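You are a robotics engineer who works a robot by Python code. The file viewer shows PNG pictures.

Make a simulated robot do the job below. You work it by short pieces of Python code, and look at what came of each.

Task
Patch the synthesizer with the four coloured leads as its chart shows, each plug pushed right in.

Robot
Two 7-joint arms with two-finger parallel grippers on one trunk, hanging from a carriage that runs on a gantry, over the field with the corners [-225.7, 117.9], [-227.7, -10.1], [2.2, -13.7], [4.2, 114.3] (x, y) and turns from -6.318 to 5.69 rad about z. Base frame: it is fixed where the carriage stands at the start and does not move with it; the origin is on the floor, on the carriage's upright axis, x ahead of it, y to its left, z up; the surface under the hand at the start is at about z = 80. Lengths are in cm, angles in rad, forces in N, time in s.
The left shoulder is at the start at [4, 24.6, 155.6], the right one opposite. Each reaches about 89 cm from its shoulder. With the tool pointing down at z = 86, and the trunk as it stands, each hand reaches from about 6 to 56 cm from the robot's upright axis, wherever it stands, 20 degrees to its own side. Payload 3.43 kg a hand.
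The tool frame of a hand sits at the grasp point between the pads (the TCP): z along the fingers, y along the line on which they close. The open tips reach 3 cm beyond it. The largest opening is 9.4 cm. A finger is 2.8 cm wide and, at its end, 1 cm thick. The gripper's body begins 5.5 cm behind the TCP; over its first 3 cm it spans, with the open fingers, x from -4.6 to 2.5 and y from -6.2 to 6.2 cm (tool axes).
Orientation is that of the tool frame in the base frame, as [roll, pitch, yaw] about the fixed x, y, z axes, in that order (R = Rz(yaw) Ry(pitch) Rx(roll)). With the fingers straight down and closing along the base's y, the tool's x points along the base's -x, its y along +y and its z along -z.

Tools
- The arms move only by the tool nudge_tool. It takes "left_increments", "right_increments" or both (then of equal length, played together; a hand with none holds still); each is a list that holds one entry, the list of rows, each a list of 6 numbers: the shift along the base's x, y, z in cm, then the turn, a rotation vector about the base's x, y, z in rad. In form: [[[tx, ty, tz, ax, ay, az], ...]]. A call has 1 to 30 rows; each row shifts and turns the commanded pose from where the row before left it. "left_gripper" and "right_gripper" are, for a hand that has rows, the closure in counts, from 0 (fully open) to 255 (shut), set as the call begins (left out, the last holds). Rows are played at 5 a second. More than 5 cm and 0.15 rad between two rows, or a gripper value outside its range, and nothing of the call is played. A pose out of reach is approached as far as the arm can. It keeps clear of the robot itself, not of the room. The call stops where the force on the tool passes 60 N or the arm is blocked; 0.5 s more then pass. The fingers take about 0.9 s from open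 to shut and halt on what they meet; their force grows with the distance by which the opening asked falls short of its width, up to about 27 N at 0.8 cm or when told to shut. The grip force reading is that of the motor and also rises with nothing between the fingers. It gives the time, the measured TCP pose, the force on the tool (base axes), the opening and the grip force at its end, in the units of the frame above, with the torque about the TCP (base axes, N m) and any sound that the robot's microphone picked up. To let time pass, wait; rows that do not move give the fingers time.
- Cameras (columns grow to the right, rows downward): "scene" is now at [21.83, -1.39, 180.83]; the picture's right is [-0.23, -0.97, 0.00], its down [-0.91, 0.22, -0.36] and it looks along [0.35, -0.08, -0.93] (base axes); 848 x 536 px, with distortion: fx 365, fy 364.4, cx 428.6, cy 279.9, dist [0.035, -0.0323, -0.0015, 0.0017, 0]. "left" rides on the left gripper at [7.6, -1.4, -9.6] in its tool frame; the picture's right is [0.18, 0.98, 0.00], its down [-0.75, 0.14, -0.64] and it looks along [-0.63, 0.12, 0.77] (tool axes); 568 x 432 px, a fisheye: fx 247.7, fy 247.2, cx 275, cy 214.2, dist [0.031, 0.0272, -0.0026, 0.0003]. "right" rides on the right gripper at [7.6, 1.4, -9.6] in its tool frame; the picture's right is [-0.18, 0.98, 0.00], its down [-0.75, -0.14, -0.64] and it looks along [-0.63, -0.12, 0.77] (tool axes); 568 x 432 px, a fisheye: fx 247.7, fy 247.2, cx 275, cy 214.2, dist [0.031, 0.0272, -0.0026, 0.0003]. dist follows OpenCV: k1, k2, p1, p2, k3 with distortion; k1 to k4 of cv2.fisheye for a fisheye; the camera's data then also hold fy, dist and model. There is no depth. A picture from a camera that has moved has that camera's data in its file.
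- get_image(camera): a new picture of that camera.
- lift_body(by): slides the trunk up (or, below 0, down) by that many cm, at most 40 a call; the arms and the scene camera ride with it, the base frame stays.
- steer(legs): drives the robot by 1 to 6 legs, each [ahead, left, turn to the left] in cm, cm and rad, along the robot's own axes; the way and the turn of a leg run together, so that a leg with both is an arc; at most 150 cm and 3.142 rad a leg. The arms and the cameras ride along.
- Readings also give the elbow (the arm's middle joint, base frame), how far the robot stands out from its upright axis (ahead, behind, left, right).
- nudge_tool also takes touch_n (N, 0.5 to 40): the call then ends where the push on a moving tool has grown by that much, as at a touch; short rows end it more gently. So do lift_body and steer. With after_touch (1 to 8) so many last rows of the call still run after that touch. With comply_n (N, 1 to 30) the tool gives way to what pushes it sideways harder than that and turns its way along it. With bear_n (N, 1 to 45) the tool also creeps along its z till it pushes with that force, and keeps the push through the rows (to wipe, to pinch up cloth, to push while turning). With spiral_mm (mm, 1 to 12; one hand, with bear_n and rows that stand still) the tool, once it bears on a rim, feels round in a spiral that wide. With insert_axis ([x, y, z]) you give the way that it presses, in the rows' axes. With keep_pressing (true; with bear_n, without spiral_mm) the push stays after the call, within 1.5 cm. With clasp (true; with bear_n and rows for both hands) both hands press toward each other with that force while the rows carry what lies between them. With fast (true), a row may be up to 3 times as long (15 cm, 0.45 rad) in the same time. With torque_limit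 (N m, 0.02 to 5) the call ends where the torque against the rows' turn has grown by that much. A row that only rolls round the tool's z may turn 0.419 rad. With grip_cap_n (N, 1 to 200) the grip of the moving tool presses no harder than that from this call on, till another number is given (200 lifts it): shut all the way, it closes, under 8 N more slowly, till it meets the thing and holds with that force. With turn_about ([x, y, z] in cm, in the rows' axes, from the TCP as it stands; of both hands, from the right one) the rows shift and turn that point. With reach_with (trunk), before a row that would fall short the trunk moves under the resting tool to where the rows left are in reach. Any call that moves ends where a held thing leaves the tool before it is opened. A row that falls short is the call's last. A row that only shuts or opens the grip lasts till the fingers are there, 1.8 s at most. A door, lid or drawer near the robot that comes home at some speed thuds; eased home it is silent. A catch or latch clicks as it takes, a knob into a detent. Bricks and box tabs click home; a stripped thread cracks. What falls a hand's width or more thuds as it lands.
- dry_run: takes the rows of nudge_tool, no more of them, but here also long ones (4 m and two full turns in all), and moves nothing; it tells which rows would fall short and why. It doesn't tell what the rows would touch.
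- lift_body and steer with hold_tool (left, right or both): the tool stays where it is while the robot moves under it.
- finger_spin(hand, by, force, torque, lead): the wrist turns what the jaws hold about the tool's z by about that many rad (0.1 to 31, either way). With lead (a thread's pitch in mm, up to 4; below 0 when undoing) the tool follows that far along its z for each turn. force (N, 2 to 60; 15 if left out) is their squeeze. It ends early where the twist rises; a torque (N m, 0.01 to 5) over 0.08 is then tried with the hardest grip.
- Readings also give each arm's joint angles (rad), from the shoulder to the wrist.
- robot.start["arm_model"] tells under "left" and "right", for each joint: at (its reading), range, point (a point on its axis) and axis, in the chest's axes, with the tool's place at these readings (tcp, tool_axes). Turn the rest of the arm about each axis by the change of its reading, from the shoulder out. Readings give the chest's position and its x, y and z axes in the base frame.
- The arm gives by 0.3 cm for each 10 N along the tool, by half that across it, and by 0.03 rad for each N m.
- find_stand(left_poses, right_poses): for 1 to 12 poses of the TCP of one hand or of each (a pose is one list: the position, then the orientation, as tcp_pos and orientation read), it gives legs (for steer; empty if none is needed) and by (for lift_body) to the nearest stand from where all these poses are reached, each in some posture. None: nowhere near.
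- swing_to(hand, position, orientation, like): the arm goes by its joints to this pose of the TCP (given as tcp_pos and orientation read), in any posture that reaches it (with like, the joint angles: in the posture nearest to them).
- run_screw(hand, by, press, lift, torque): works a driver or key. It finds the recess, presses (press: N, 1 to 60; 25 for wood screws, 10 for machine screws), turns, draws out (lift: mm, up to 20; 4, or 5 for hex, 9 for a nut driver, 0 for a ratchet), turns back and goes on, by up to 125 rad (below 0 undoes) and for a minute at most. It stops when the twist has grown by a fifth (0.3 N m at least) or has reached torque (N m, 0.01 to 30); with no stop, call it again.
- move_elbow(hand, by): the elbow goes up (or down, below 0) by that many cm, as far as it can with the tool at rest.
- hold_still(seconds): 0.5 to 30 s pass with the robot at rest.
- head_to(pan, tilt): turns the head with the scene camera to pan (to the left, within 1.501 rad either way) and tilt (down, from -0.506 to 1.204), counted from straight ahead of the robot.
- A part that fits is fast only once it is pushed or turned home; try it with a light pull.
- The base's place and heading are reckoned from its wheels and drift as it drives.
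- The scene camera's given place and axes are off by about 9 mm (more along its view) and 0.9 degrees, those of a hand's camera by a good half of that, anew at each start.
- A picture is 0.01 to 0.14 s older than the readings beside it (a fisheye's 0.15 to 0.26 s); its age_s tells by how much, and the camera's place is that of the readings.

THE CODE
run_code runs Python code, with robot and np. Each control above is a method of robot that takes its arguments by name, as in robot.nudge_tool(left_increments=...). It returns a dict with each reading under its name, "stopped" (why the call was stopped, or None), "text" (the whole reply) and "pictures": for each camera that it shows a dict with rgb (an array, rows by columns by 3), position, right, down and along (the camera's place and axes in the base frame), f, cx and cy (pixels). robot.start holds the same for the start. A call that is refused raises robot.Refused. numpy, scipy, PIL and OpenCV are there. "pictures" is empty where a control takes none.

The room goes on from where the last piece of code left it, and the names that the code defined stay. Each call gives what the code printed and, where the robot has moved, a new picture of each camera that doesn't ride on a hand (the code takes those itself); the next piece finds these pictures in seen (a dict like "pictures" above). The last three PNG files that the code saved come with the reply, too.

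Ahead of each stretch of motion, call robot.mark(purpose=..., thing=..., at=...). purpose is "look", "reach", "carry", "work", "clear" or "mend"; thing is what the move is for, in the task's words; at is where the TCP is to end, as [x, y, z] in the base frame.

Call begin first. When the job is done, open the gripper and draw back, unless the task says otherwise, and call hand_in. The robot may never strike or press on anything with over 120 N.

Request:
begin()

```text
The code runs in /workdir/runs/start0.
time_s: 0.0
left_tcp_pos: [33.58, 20.21, 107.03]
left_orientation: [-3.141, -0.001, -3.141]
left_wrist_force: [0.1, -0.6, -0.1]
left_wrist_torque: [0.0, -0.02, -0.01]
left_opening: 9.41
left_grasp_force: 0.1
left_joint angles: [-0.267, 0.049, -0.155, 2.037, 0.028, -1.765, 0.134]
left_elbow: [-1.96, 26.0, 122.11]
right_tcp_pos: [53.88, -7.99, 107.51]
right_orientation: [3.141, 0.001, -3.141]
right_wrist_force: [0.0, -0.1, -0.2]
right_wrist_torque: [0.02, 0.02, 0.0]
right_opening: 9.44
right_grasp_force: 0.0
right_joint angles: [0.387, -0.126, -0.288, 1.276, -0.031, -1.681, 0.346]
right_elbow: [19.41, -19.44, 125.87]
trunk travel left (down, up): [-70.9, 7.2]
robot x, y, heading: [-0.27, 0.14, 0.003]
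stands out: [58.7, 9.4, 31.3, 31.0]
chest position: [-0.03, -0.05, 155.58]
chest axes: [[1.0, 0.0, 0.0], [0.0, 1.0, 0.0], [0.0, 0.0, 1.0]]
head pan, tilt: [-0.234, 1.206]
at 0 s; pictures: scene
```

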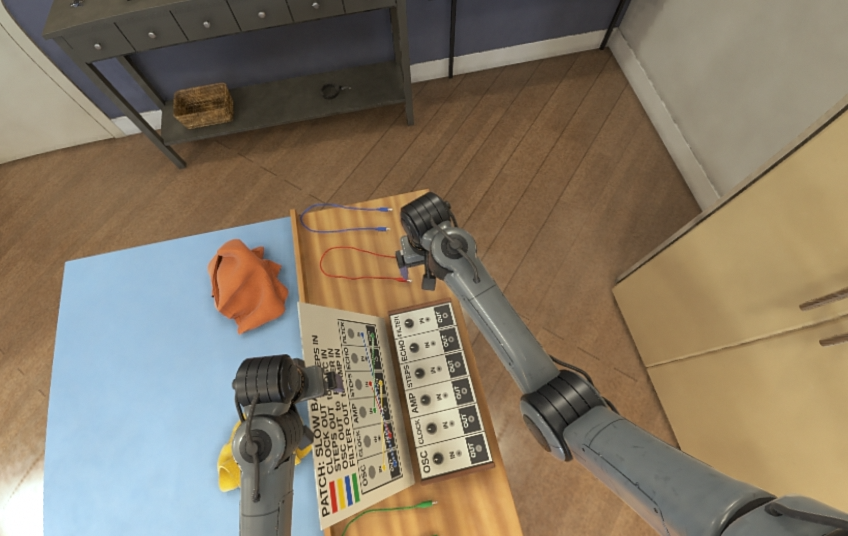

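```python
from PIL import Image
import cv2, json
print(robot.start.keys())
print(robot.start['arm_model'])
P={}
for c in ['scene','left','right']:
    r=robot.get_image(camera=c)
    p=r['pictures'][c]; P[c]=p
    print({k:v for k,v in p.items() if k!='rgb'})
    im=Image.fromarray(p['rgb']); im=im.resize((im.width*2,im.height*2),Image.LANCZOS); im.save(c+'.png')
print(r['text'])
```

```text
dict_keys(['stopped', 'text', 'time_s', 'left_tcp_pos', 'left_orientation', 'left_wrist_force', 'left_wrist_torque', 'left_opening', 'left_grasp_force', 'left_joint angles', 'left_elbow', 'right_tcp_pos', 'right_orientation', 'right_wrist_force', 'right_wrist_torque', 'right_opening', 'right_grasp_force', 'right_joint angles', 'right_elbow', 'trunk travel left (down, up)', 'robot x, y, heading', 'stands out', 'chest position', 'chest axes', 'head pan, tilt', 'pictures', 'arm_model'])
{'left': {'at': [-0.26738, 0.04852, -0.15516, 2.0368, 0.02793, -1.76523, 0.13509], 'range': [[-1.15192, 2.96706], [-0.40143, 2.56563], [-2.56563, 2.56563], [0.03491, 2.51327], [-1.46608, 1.46608], [-2.00713, 2.00713], [-3.00197, 3.00197]], 'point': [[4.0, 17.32, 0.0], [4.0, 24.62, 0.0], [1.32, 25.11, -9.79], [-1.97, 25.78, -33.47], [26.03, 21.18, -31.07], [33.63, 20.15, -29.56], [33.63, 20.15, -35.06]], 'axis': [[0.0, -1.0, 0.0], [0.9645, 0.0, -0.2642], [0.2639, -0.0485, 0.9633], [-0.1616, -0.9868, -0.0054], [-0.1915, 0.026, 0.9811], [-0.1345, -0.9909, 0.0], [0.0, 0.0, 1.0]], 'slides': [False, False, False, False, False, False, False], 'tcp': [33.63, 20.15, -48.56], 'tool_axes': [[-1.0, -0.0001, 0.0], [-0.0001, 1.0, 0.0], [0.0, 0.0, -1.0]]}, 'right': {'at': [0.38694, -0.12531, -0.28833, 1.27601, -0.03107, -1.68162, 0.3447], 'range': [[-1.15192, 2.96706], [-0.40143, 2.56563], [-2.56563, 2.56563], [0.03491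, 2.51327], [-1.46608, 1.46608], [-2.00713, 2.00713], [-3.00197, 3.00197]], 'point': [[4.0, -17.32, 0.0], [4.0, -24.62, 0.0], [7.8, -23.35, -9.34], [19.42, -19.5, -29.89], [46.5, -10.71, -29.87], [53.81, -8.09, -29.01], [53.81, -8.09, -34.51]], 'axis': [[0.0, -1.0, 0.0], [-0.9261, 0.0, -0.3773], [0.3743, 0.125, -0.9188], [0.3086, -0.9512, -0.0037], [0.1041, 0.0376, -0.9939], [0.3379, -0.9412, -0.0002], [0.0, 0.0003, -1.0]], 'slides': [False, False, False, False, False, False, False], 'tcp': [53.81, -8.08, -48.01], 'tool_axes': [[-1.0, 0.0001, 0.0], [0.0001, 1.0, 0.0003], [0.0, 0.0003, -1.0]]}}
{'position': array([ 21.83,  -1.39, 180.83]), 'right': array([-0.2317, -0.9728,  0.    ]), 'down': array([-0.9091,  0.2165, -0.3559]), 'along': array([ 0.3463, -0.0825, -0.9345]), 'f': 365.0, 'cx': 428.6, 'cy': 279.9, 'fy': 364.4, 'dist': array([ 0.035 , -0.0323, -0.0015,  0.0017,  0.    ]), 'model': 'radial', 'age_s': 0.106}
{'position': array([ 26.15,  18.72, 116.63]), 'right': array([-1.846e-01,  9.828e-01,  4.000e-04]), 'down': array([0.7533, 0.1412, 0.6424]), 'along': array([ 0.6313,  0.1189, -0.7664]), 'f': 247.7, 'cx': 275.0, 'cy': 214.2, 'fy': 247.2, 'dist': array([ 0.031 ,  0.0272, -0.0026,  0.0003]), 'model': 'fisheye', 'age_s': 0.256}
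{'position': array([ 46.15,  -6.77, 117.29]), 'right': array([1.841e-01, 9.829e-01, 3.000e-04]), 'down': array([ 0.7528, -0.1412,  0.643 ]), 'along': array([ 0.632 , -0.1181, -0.7659]), 'f': 247.7, 'cx': 275.0, 'cy': 214.2, 'fy': 247.2, 'dist': array([ 0.031 ,  0.0272, -0.0026,  0.0003]), 'model': 'fisheye', 'age_s': 0.175}
taken
at 0 s; pictures: scene.png, left.png, right.png
```

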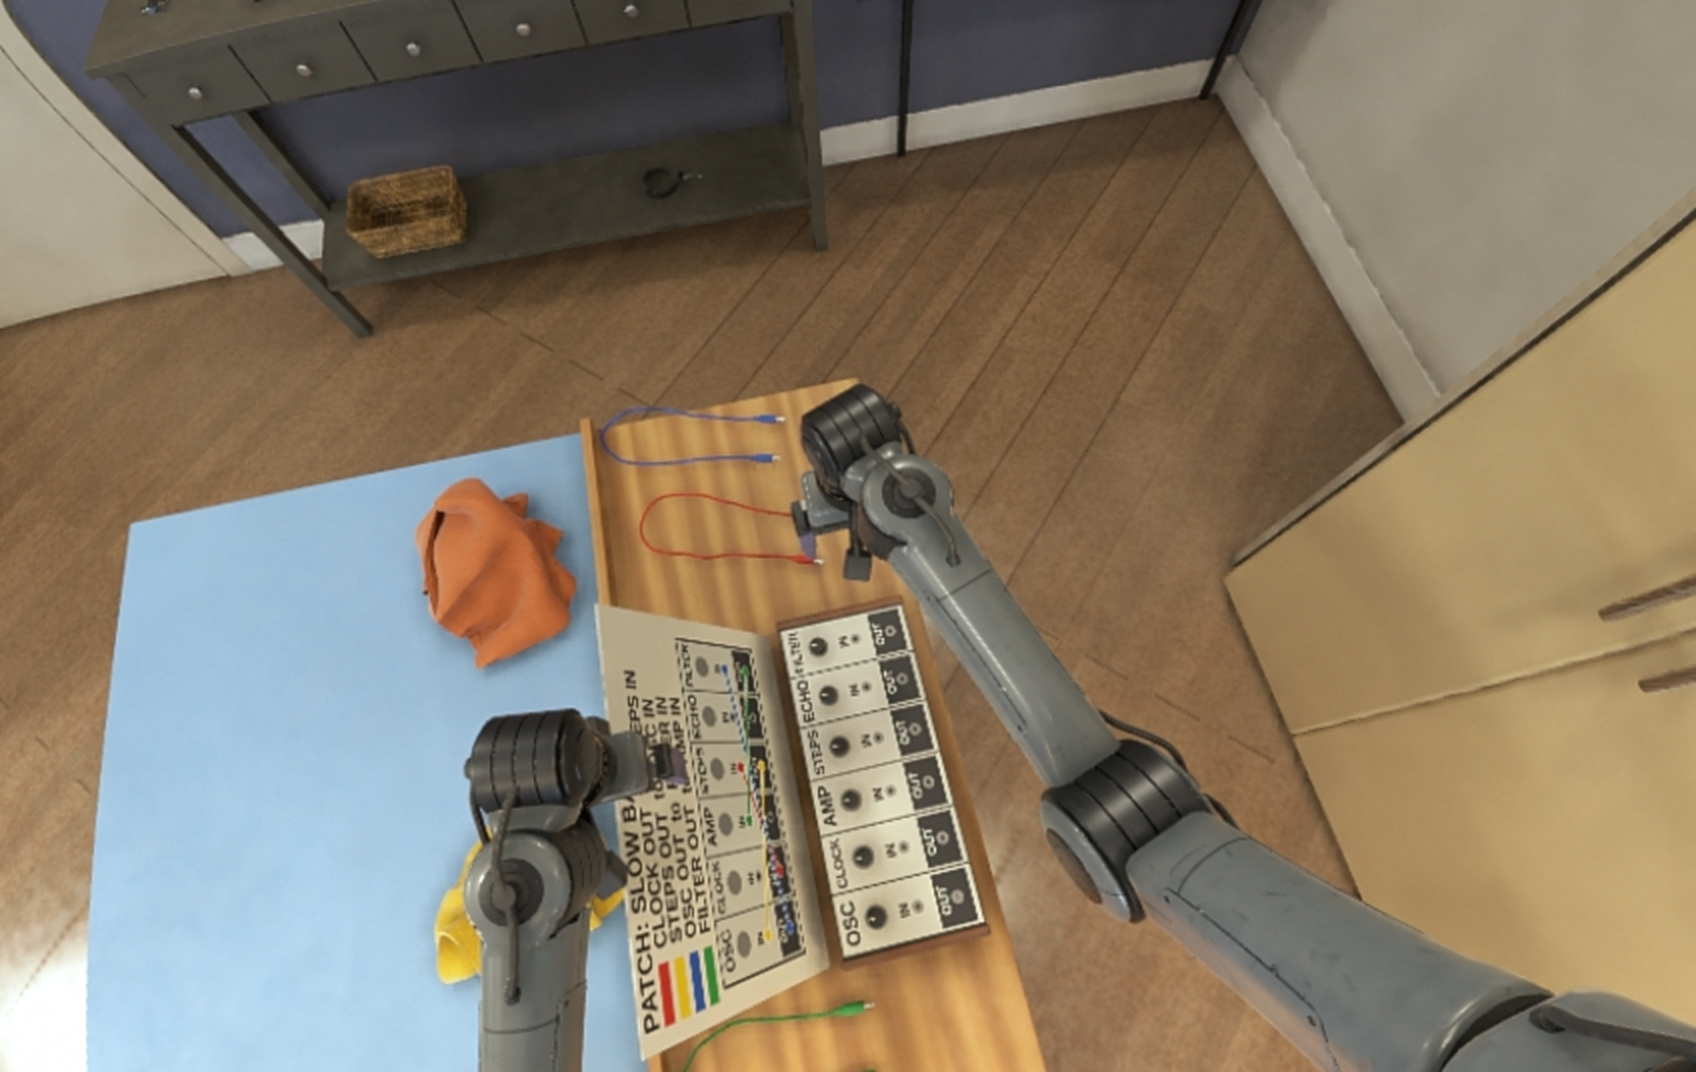

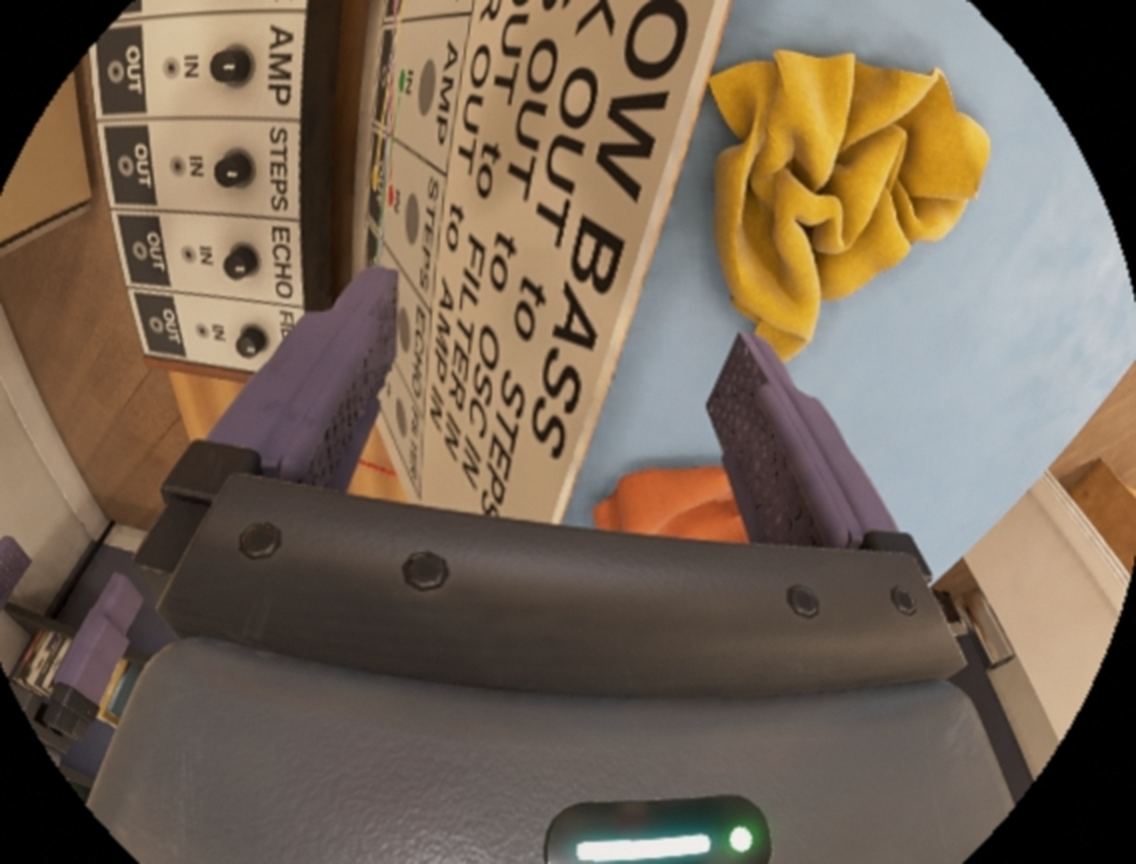

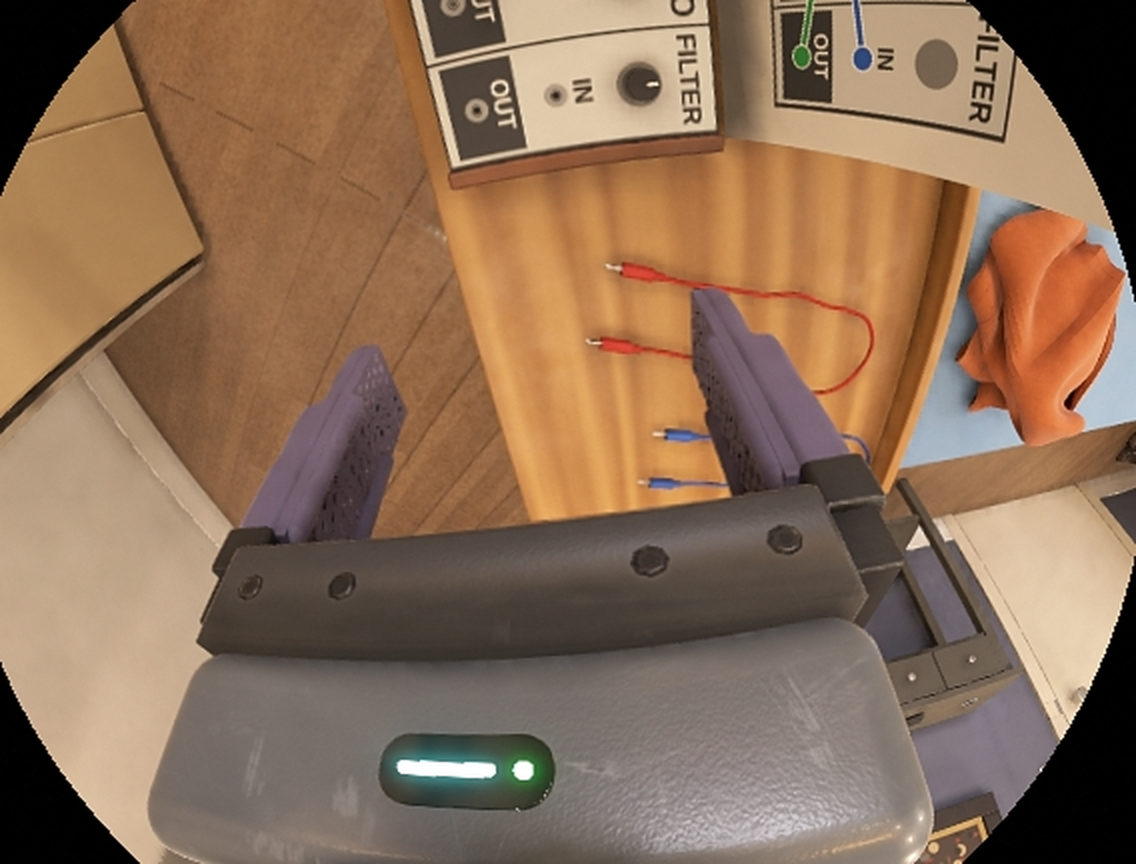

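```python
from scipy.spatial.transform import Rotation as Rot
def Kof(p): return np.array([[p['f'],0,p['cx']],[0,p.get('fy',p['f']),p['cy']],[0,0,1.]])
def Rof(p): return np.array([p['right'],p['down'],p['along']]).T
def ray(p,uv):
    uv=np.array(uv,float).reshape(-1,1,2)
    if p['model']=='fisheye': n=cv2.fisheye.undistortPoints(uv,Kof(p),np.array(p['dist'],float))
    else: n=cv2.undistortPoints(uv,Kof(p),np.array(p['dist'],float))
    n=n.reshape(-1,2); d=np.c_[n,np.ones(len(n))]@Rof(p).T
    d/=np.linalg.norm(d,axis=1)[:,None]
    return d[0] if len(d)==1 else d
def onz(p,uv,z):
    d=ray(p,uv); o=np.array(p['position'])
    if d.ndim==1: return o+d*(z-o[2])/d[2]
    return o+d*((z-o[2])/d[:,2])[:,None]
def proj(p,X):
    X=np.array(X,float).reshape(-1,3); c=(X-p['position'])@Rof(p)
    if p['model']=='fisheye': uv,_=cv2.fisheye.projectPoints(c.reshape(-1,1,3),np.zeros(3),np.zeros(3),Kof(p),np.array(p['dist'],float))
    else: uv,_=cv2.projectPoints(c.reshape(-1,1,3),np.zeros(3),np.zeros(3),Kof(p),np.array(p['dist'],float))
    uv=uv.reshape(-1,2); return uv[0] if len(uv)==1 else uv
def tri(obs):
    A=np.zeros((3,3)); b=np.zeros(3); L=[]
    for p,uv in obs:
        d=ray(p,uv); M=np.eye(3)-np.outer(d,d); A+=M; b+=M@p['position']; L.append((M,p['position']))
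    X=np.linalg.solve(A,b)
    return X,[round(float(np.linalg.norm(M@(X-o))),2) for M,o in L]
from PIL import ImageDraw
def crop(p,box,s,name,grid=10,rot=0,marks=None):
    rgb=p['rgb'] if isinstance(p,dict) else p
    x0,y0,x1,y1=box
    im=Image.fromarray(rgb).crop(box).resize(((x1-x0)*s,(y1-y0)*s),Image.BICUBIC)
    d=ImageDraw.Draw(im)
    if grid:
        for x in range((x0//grid+1)*grid,x1,grid):
            X=(x-x0+.5)*s; d.line([X,0,X,8],fill='cyan'); d.text((X-8,9),str(x),fill='cyan')
        for y in range((y0//grid+1)*grid,y1,grid):
            Y=(y-y0+.5)*s; d.line([0,Y,8,Y],fill='cyan'); d.text((10,Y-5),str(y),fill='cyan')
    if marks is not None:
        for u,v in np.array(marks).reshape(-1,2):
            X=(u-x0+.5)*s;Y=(v-y0+.5)*s; d.line([X-5,Y,X+5,Y],fill='magenta'); d.line([X,Y-5,X,Y+5],fill='magenta')
    if rot: im=im.rotate(rot,expand=True)
    im.save(name)
np.set_printoptions(precision=3,suppress=True,linewidth=150)
P0=dict(P)
crop(P['scene'],(290,285,510,536),5,'a.png',grid=0,rot=-90)
crop(P['scene'],(380,290,510,490),6,'b.png')
crop(P['right'],(190,0,450,260),5,'c.png')
```

```text
at 0 s; pictures: a.png, b.png, c.png
```

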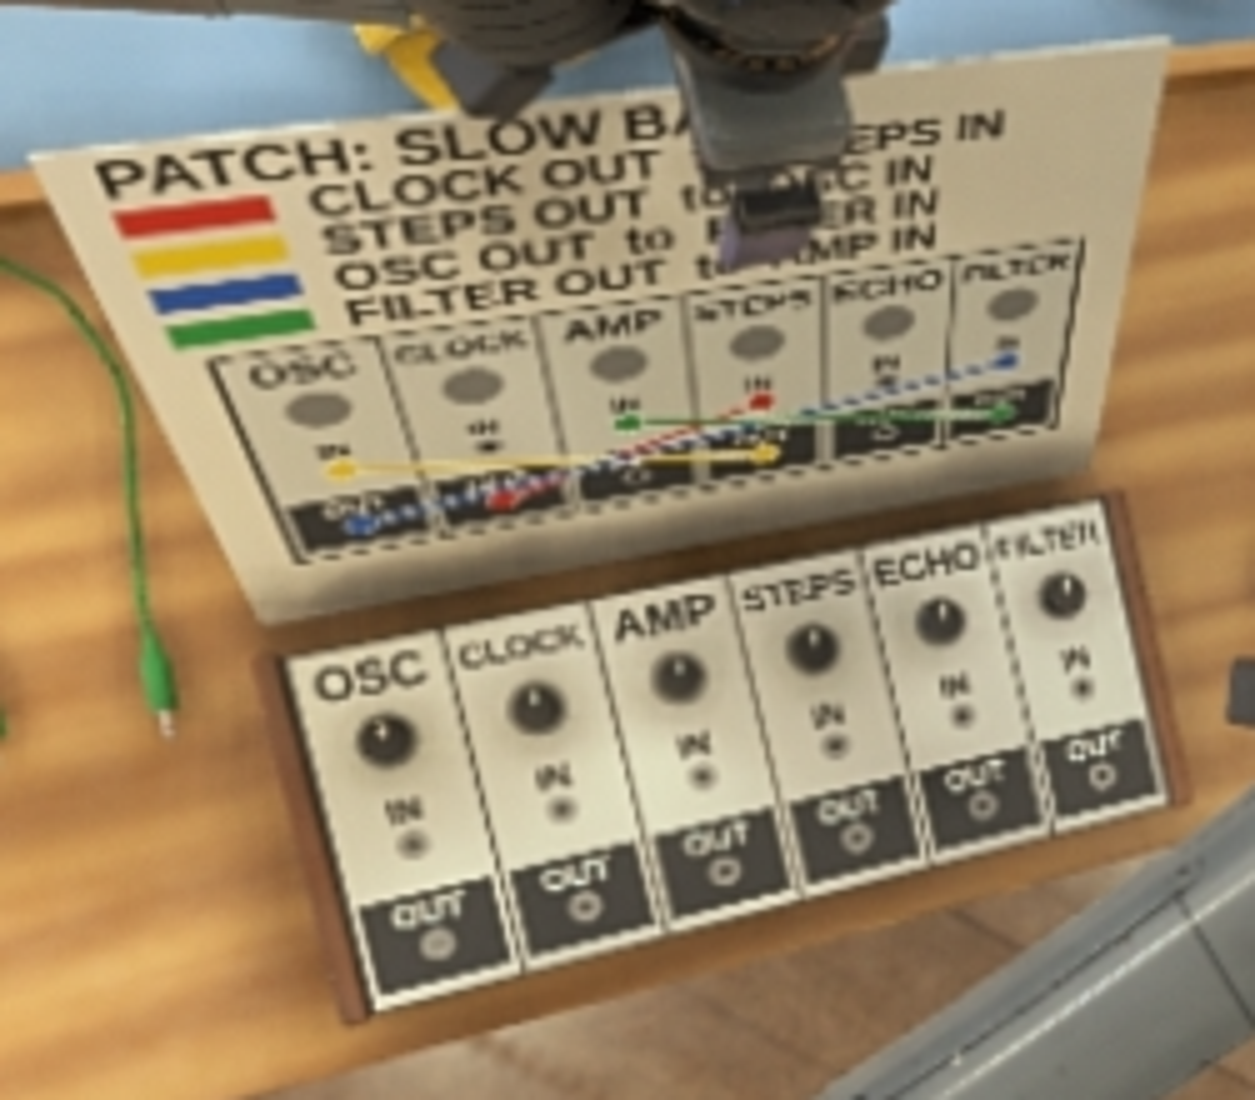

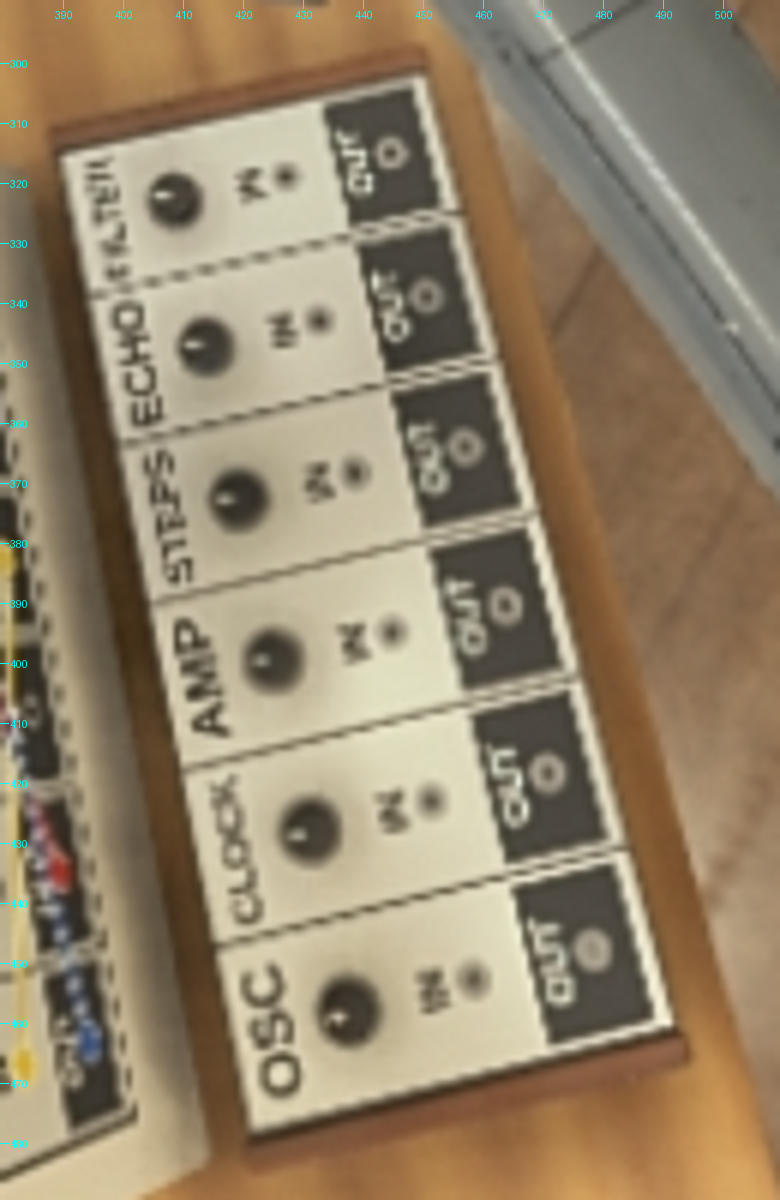

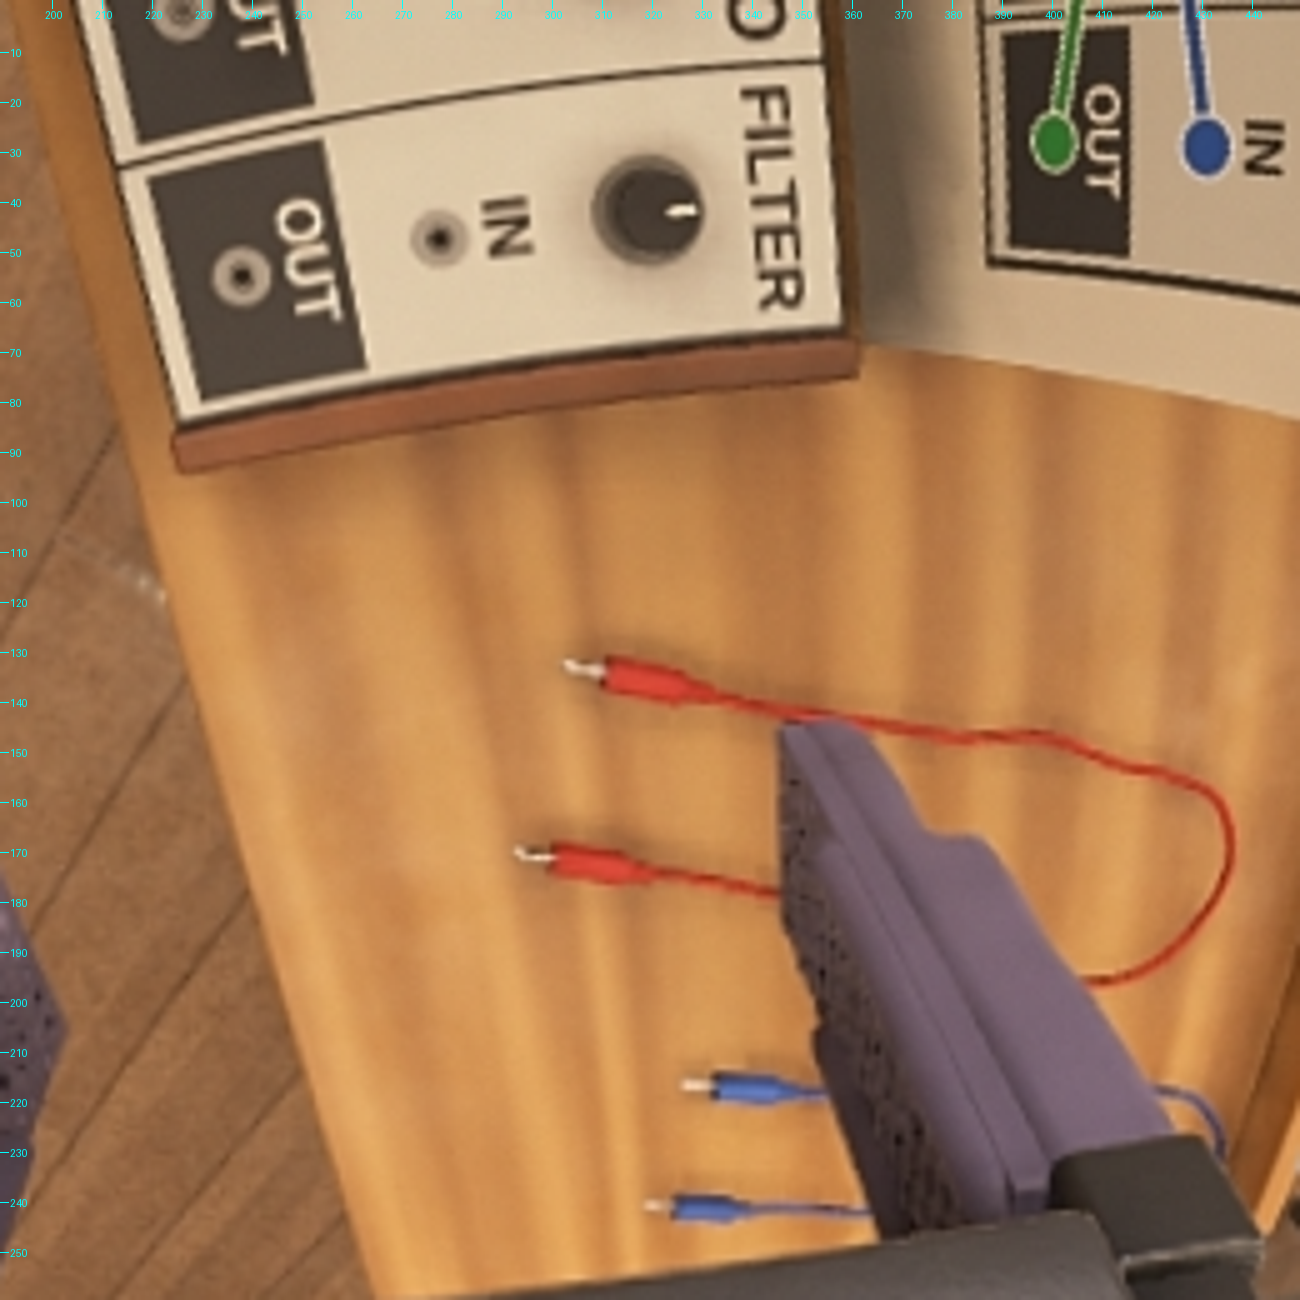

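```python
S,L_,R_=P0['scene'],P0['left'],P0['right']
def c2(u,v,x0,y0,s): return (x0+u/s-.5,y0+v/s-.5)
sj={'FILTER_IN':(287,177),'FILTER_OUT':(391,153),'ECHO_IN':(319,321),'ECHO_OUT':(427,297),'STEPS_IN':(355,473),'STEPS_OUT':(465,448),'AMP_IN':(392,634),'AMP_OUT':(505,606),'CLOCK_IN':(431,802),'CLOCK_OUT':(548,773),'OSC_IN':(474,982),'OSC_OUT':(594,950)}
sj={k:c2(*v,380,290,6) for k,v in sj.items()}
rj={'FILTER_IN':c2(440,239,190,0,5),'FILTER_OUT':c2(241,276,190,0,5),'ECHO_OUT':c2(181,12,190,0,5)}
lj={'AMP_IN':(172,68),'AMP_OUT':(117,72),'STEPS_IN':(178,166),'STEPS_OUT':(126,166),'ECHO_IN':(188,254),'ECHO_OUT':(140,250),'FILTER_IN':(202,331),'FILTER_OUT':(157,325)}
lj={k:c2(*v,0,0,2) for k,v in lj.items()}
for k in sj:
    o=[(S,sj[k])]
    if k in lj:o.append((L_,lj[k]))
    if k in rj:o.append((R_,rj[k]))
    if len(o)>1: print(k,*tri(o), tri(o[1:]) if len(o)==3 else '')
print('red1 tip',tri([(S,c2(823,562,0,0,2)),(R_,c2(565,665,190,0,5))]))
print('blue1 tip',tri([(S,c2(780,458,0,0,2)),(R_,c2(682,1085,190,0,5))]))
for nm,uv in dict(r1=(565,665),r1b=(604,672),r1e=(678,686),r1f=(715,694),r2=(515,852),r2b=(553,858),r2e=(620,867),r2f=(655,872),b1=(682,1085),b1b=(712,1086),b1e=(772,1089),b2=(645,1206),b2b=(672,1207),b2e=(728,1209)).items():
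    print(nm,onz(R_,c2(*uv,190,0,5),80.5))
for nm,uv in dict(r1=(823,562),b1=(780,458),b2=(786,419),g1=(875,1005),g2=(873,1071),rloop=(641,527),bloop=(602,440),tc=(858,378),tc2=(585,420),te=(1042,1070),chartb1=(772,636),chartb2=(829,968)).items():
    print(nm,onz(S,c2(*uv,0,0,2),80.5))
crop(L_,(30,0,380,290),4,'a.png')
```

```text
FILTER_IN [47.015 -6.795 84.724] [0.53, 0.2, 0.35] (array([47.264, -6.737, 84.829]), [0.1, 0.1])
FILTER_OUT [ 46.959 -11.681  84.676] [0.45, 0.18, 0.3] (array([ 47.17 , -11.625,  84.789]), [0.09, 0.09])
ECHO_IN [40.037 -6.684 84.854] [0.26, 0.26] 
ECHO_OUT [ 40.22  -11.686  84.383] [0.41, 0.2, 0.35] (array([ 40.423, -11.626,  84.553]), [0.19, 0.19])
STEPS_IN [33.349 -6.709 84.458] [0.23, 0.23] 
STEPS_OUT [ 33.251 -11.583  84.596] [0.22, 0.22] 
AMP_IN [26.545 -6.672 84.209] [0.19, 0.19] 
AMP_OUT [ 26.499 -11.582  84.302] [0.15, 0.15] 
red1 tip (array([59.525, -5.17 , 82.872]), [0.39, 0.39])
blue1 tip (array([78.035, -2.569, 81.411]), [0.2, 0.2])
r1 [60.881 -5.144 80.5  ]
r1b [61.313 -3.957 80.5  ]
r1e [62.15  -1.661 80.5  ]
r1f [62.6   -0.487 80.5  ]
r2 [67.36  -7.699 80.5  ]
r2b [67.822 -6.449 80.5  ]
r2e [68.573 -4.202 80.5  ]
r2f [68.978 -3.008 80.5  ]
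b1 [78.952 -2.646 80.5  ]
b1b [79.233 -1.445 80.5  ]
b1e [79.858  1.002 80.5  ]
b2 [85.608 -4.581 80.5  ]
b2b [85.912 -3.412 80.5  ]
b2e [86.555 -0.949 80.5  ]
r1 [60.024 -5.17  80.5  ]
b1 [78.458 -2.394 80.5  ]
b2 [85.093 -4.684 80.5  ]
g1 [ 3.536  0.97  80.5  ]
g2 [-2.835  2.797 80.5  ]
rloop [71.782 20.086 80.5  ]
bloop [87.961 24.06  80.5  ]
tc [ 89.904 -17.559  80.5  ]
tc2 [92.178 26.255 80.5  ]
te [ -7.219 -16.195  80.5  ]
chartb1 [50.738  4.265 80.5  ]
chartb2 [ 8.564  5.436 80.5  ]
at 0 s; pictures: a.png
```

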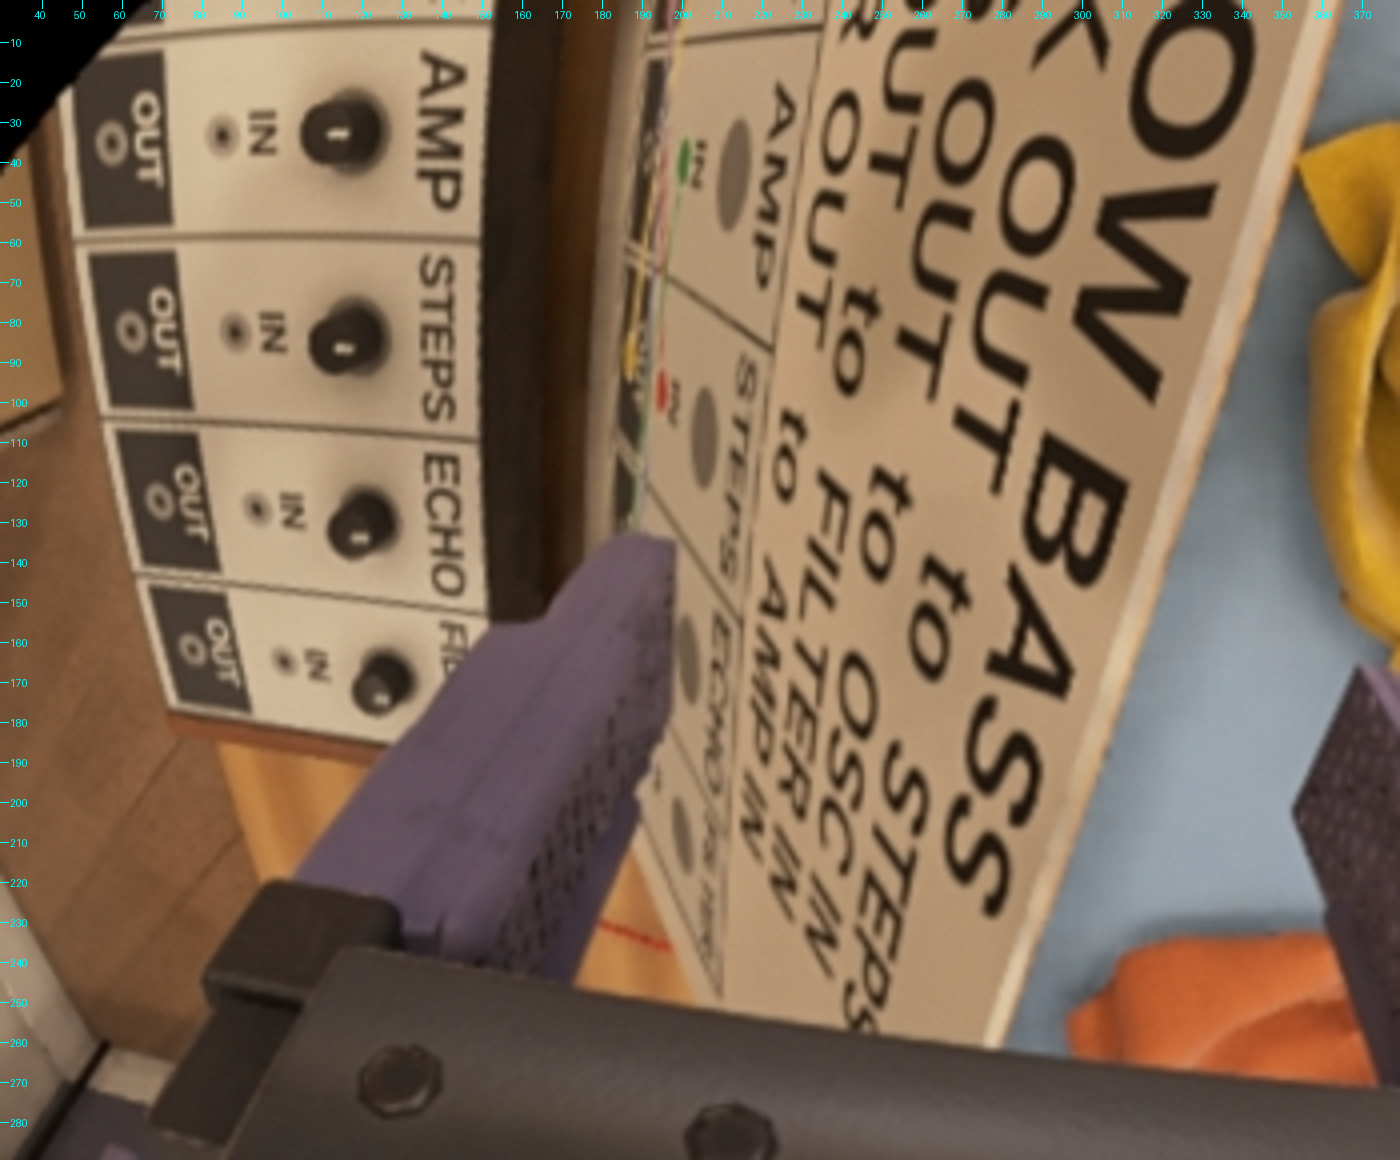

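```python
print('wardrobe floor', onz(S,c2(1228,575,0,0,2),0), onz(S,c2(1360,895,0,0,2),0))
# chart top edge: plane from left cam line, rays from scene corners
d1=ray(L_,c2(1320,0,30,0,4)); d2=ray(L_,c2(992,1045,30,0,4)); n=np.cross(d1,d2)
for uv in [(597,604),(645,1058)]:
    d=ray(S,c2(*uv,0,0,2)); t=n@(L_['position']-S['position'])/(n@d); print('chart top',S['position']+t*d)
def pose(r,h): return np.array(r[h+'_tcp_pos'],float),Rot.from_euler('xyz',r[h+'_orientation']).as_matrix()
def intool(p,r,h):
    t,R=pose(r,h); q=dict(p); q['position']=R.T@(p['position']-t)
    for k in ['right','down','along']: q[k]=R.T@p[k]
    return q
RT=intool(R_,robot.start,'right'); LT=intool(L_,robot.start,'left')
print(RT['position'],Rof(RT).T, LT['position'],Rof(LT).T)
def ony(p,uv,y):
    d=ray(p,uv); o=p['position']; return o+d*(y-o[1])/d[1]
crop(R_,(110,160,220,285),9,'a.png')
crop(R_,(330,135,440,260),9,'b.png')
crop(L_,(340,155,460,285),9,'c.png')
print(r.keys())
```

```text
wardrobe floor [  62.567 -110.195    0.   ] [ -15.251 -107.769    0.   ]
chart top [59.364 26.398 85.212]
chart top [ 2.545 31.598 69.226]
[ 7.719  1.23  -9.787] [[-0.185  0.983  0.   ]
 [-0.753 -0.141 -0.642]
 [-0.631 -0.119  0.766]] [ 7.44  -1.491 -9.592] [[ 0.184  0.983 -0.001]
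 [-0.753  0.14  -0.643]
 [-0.632  0.119  0.766]]
dict_keys(['stopped', 'text', 'taken', 'pictures'])
at 0 s; pictures: a.png, b.png, c.png
```

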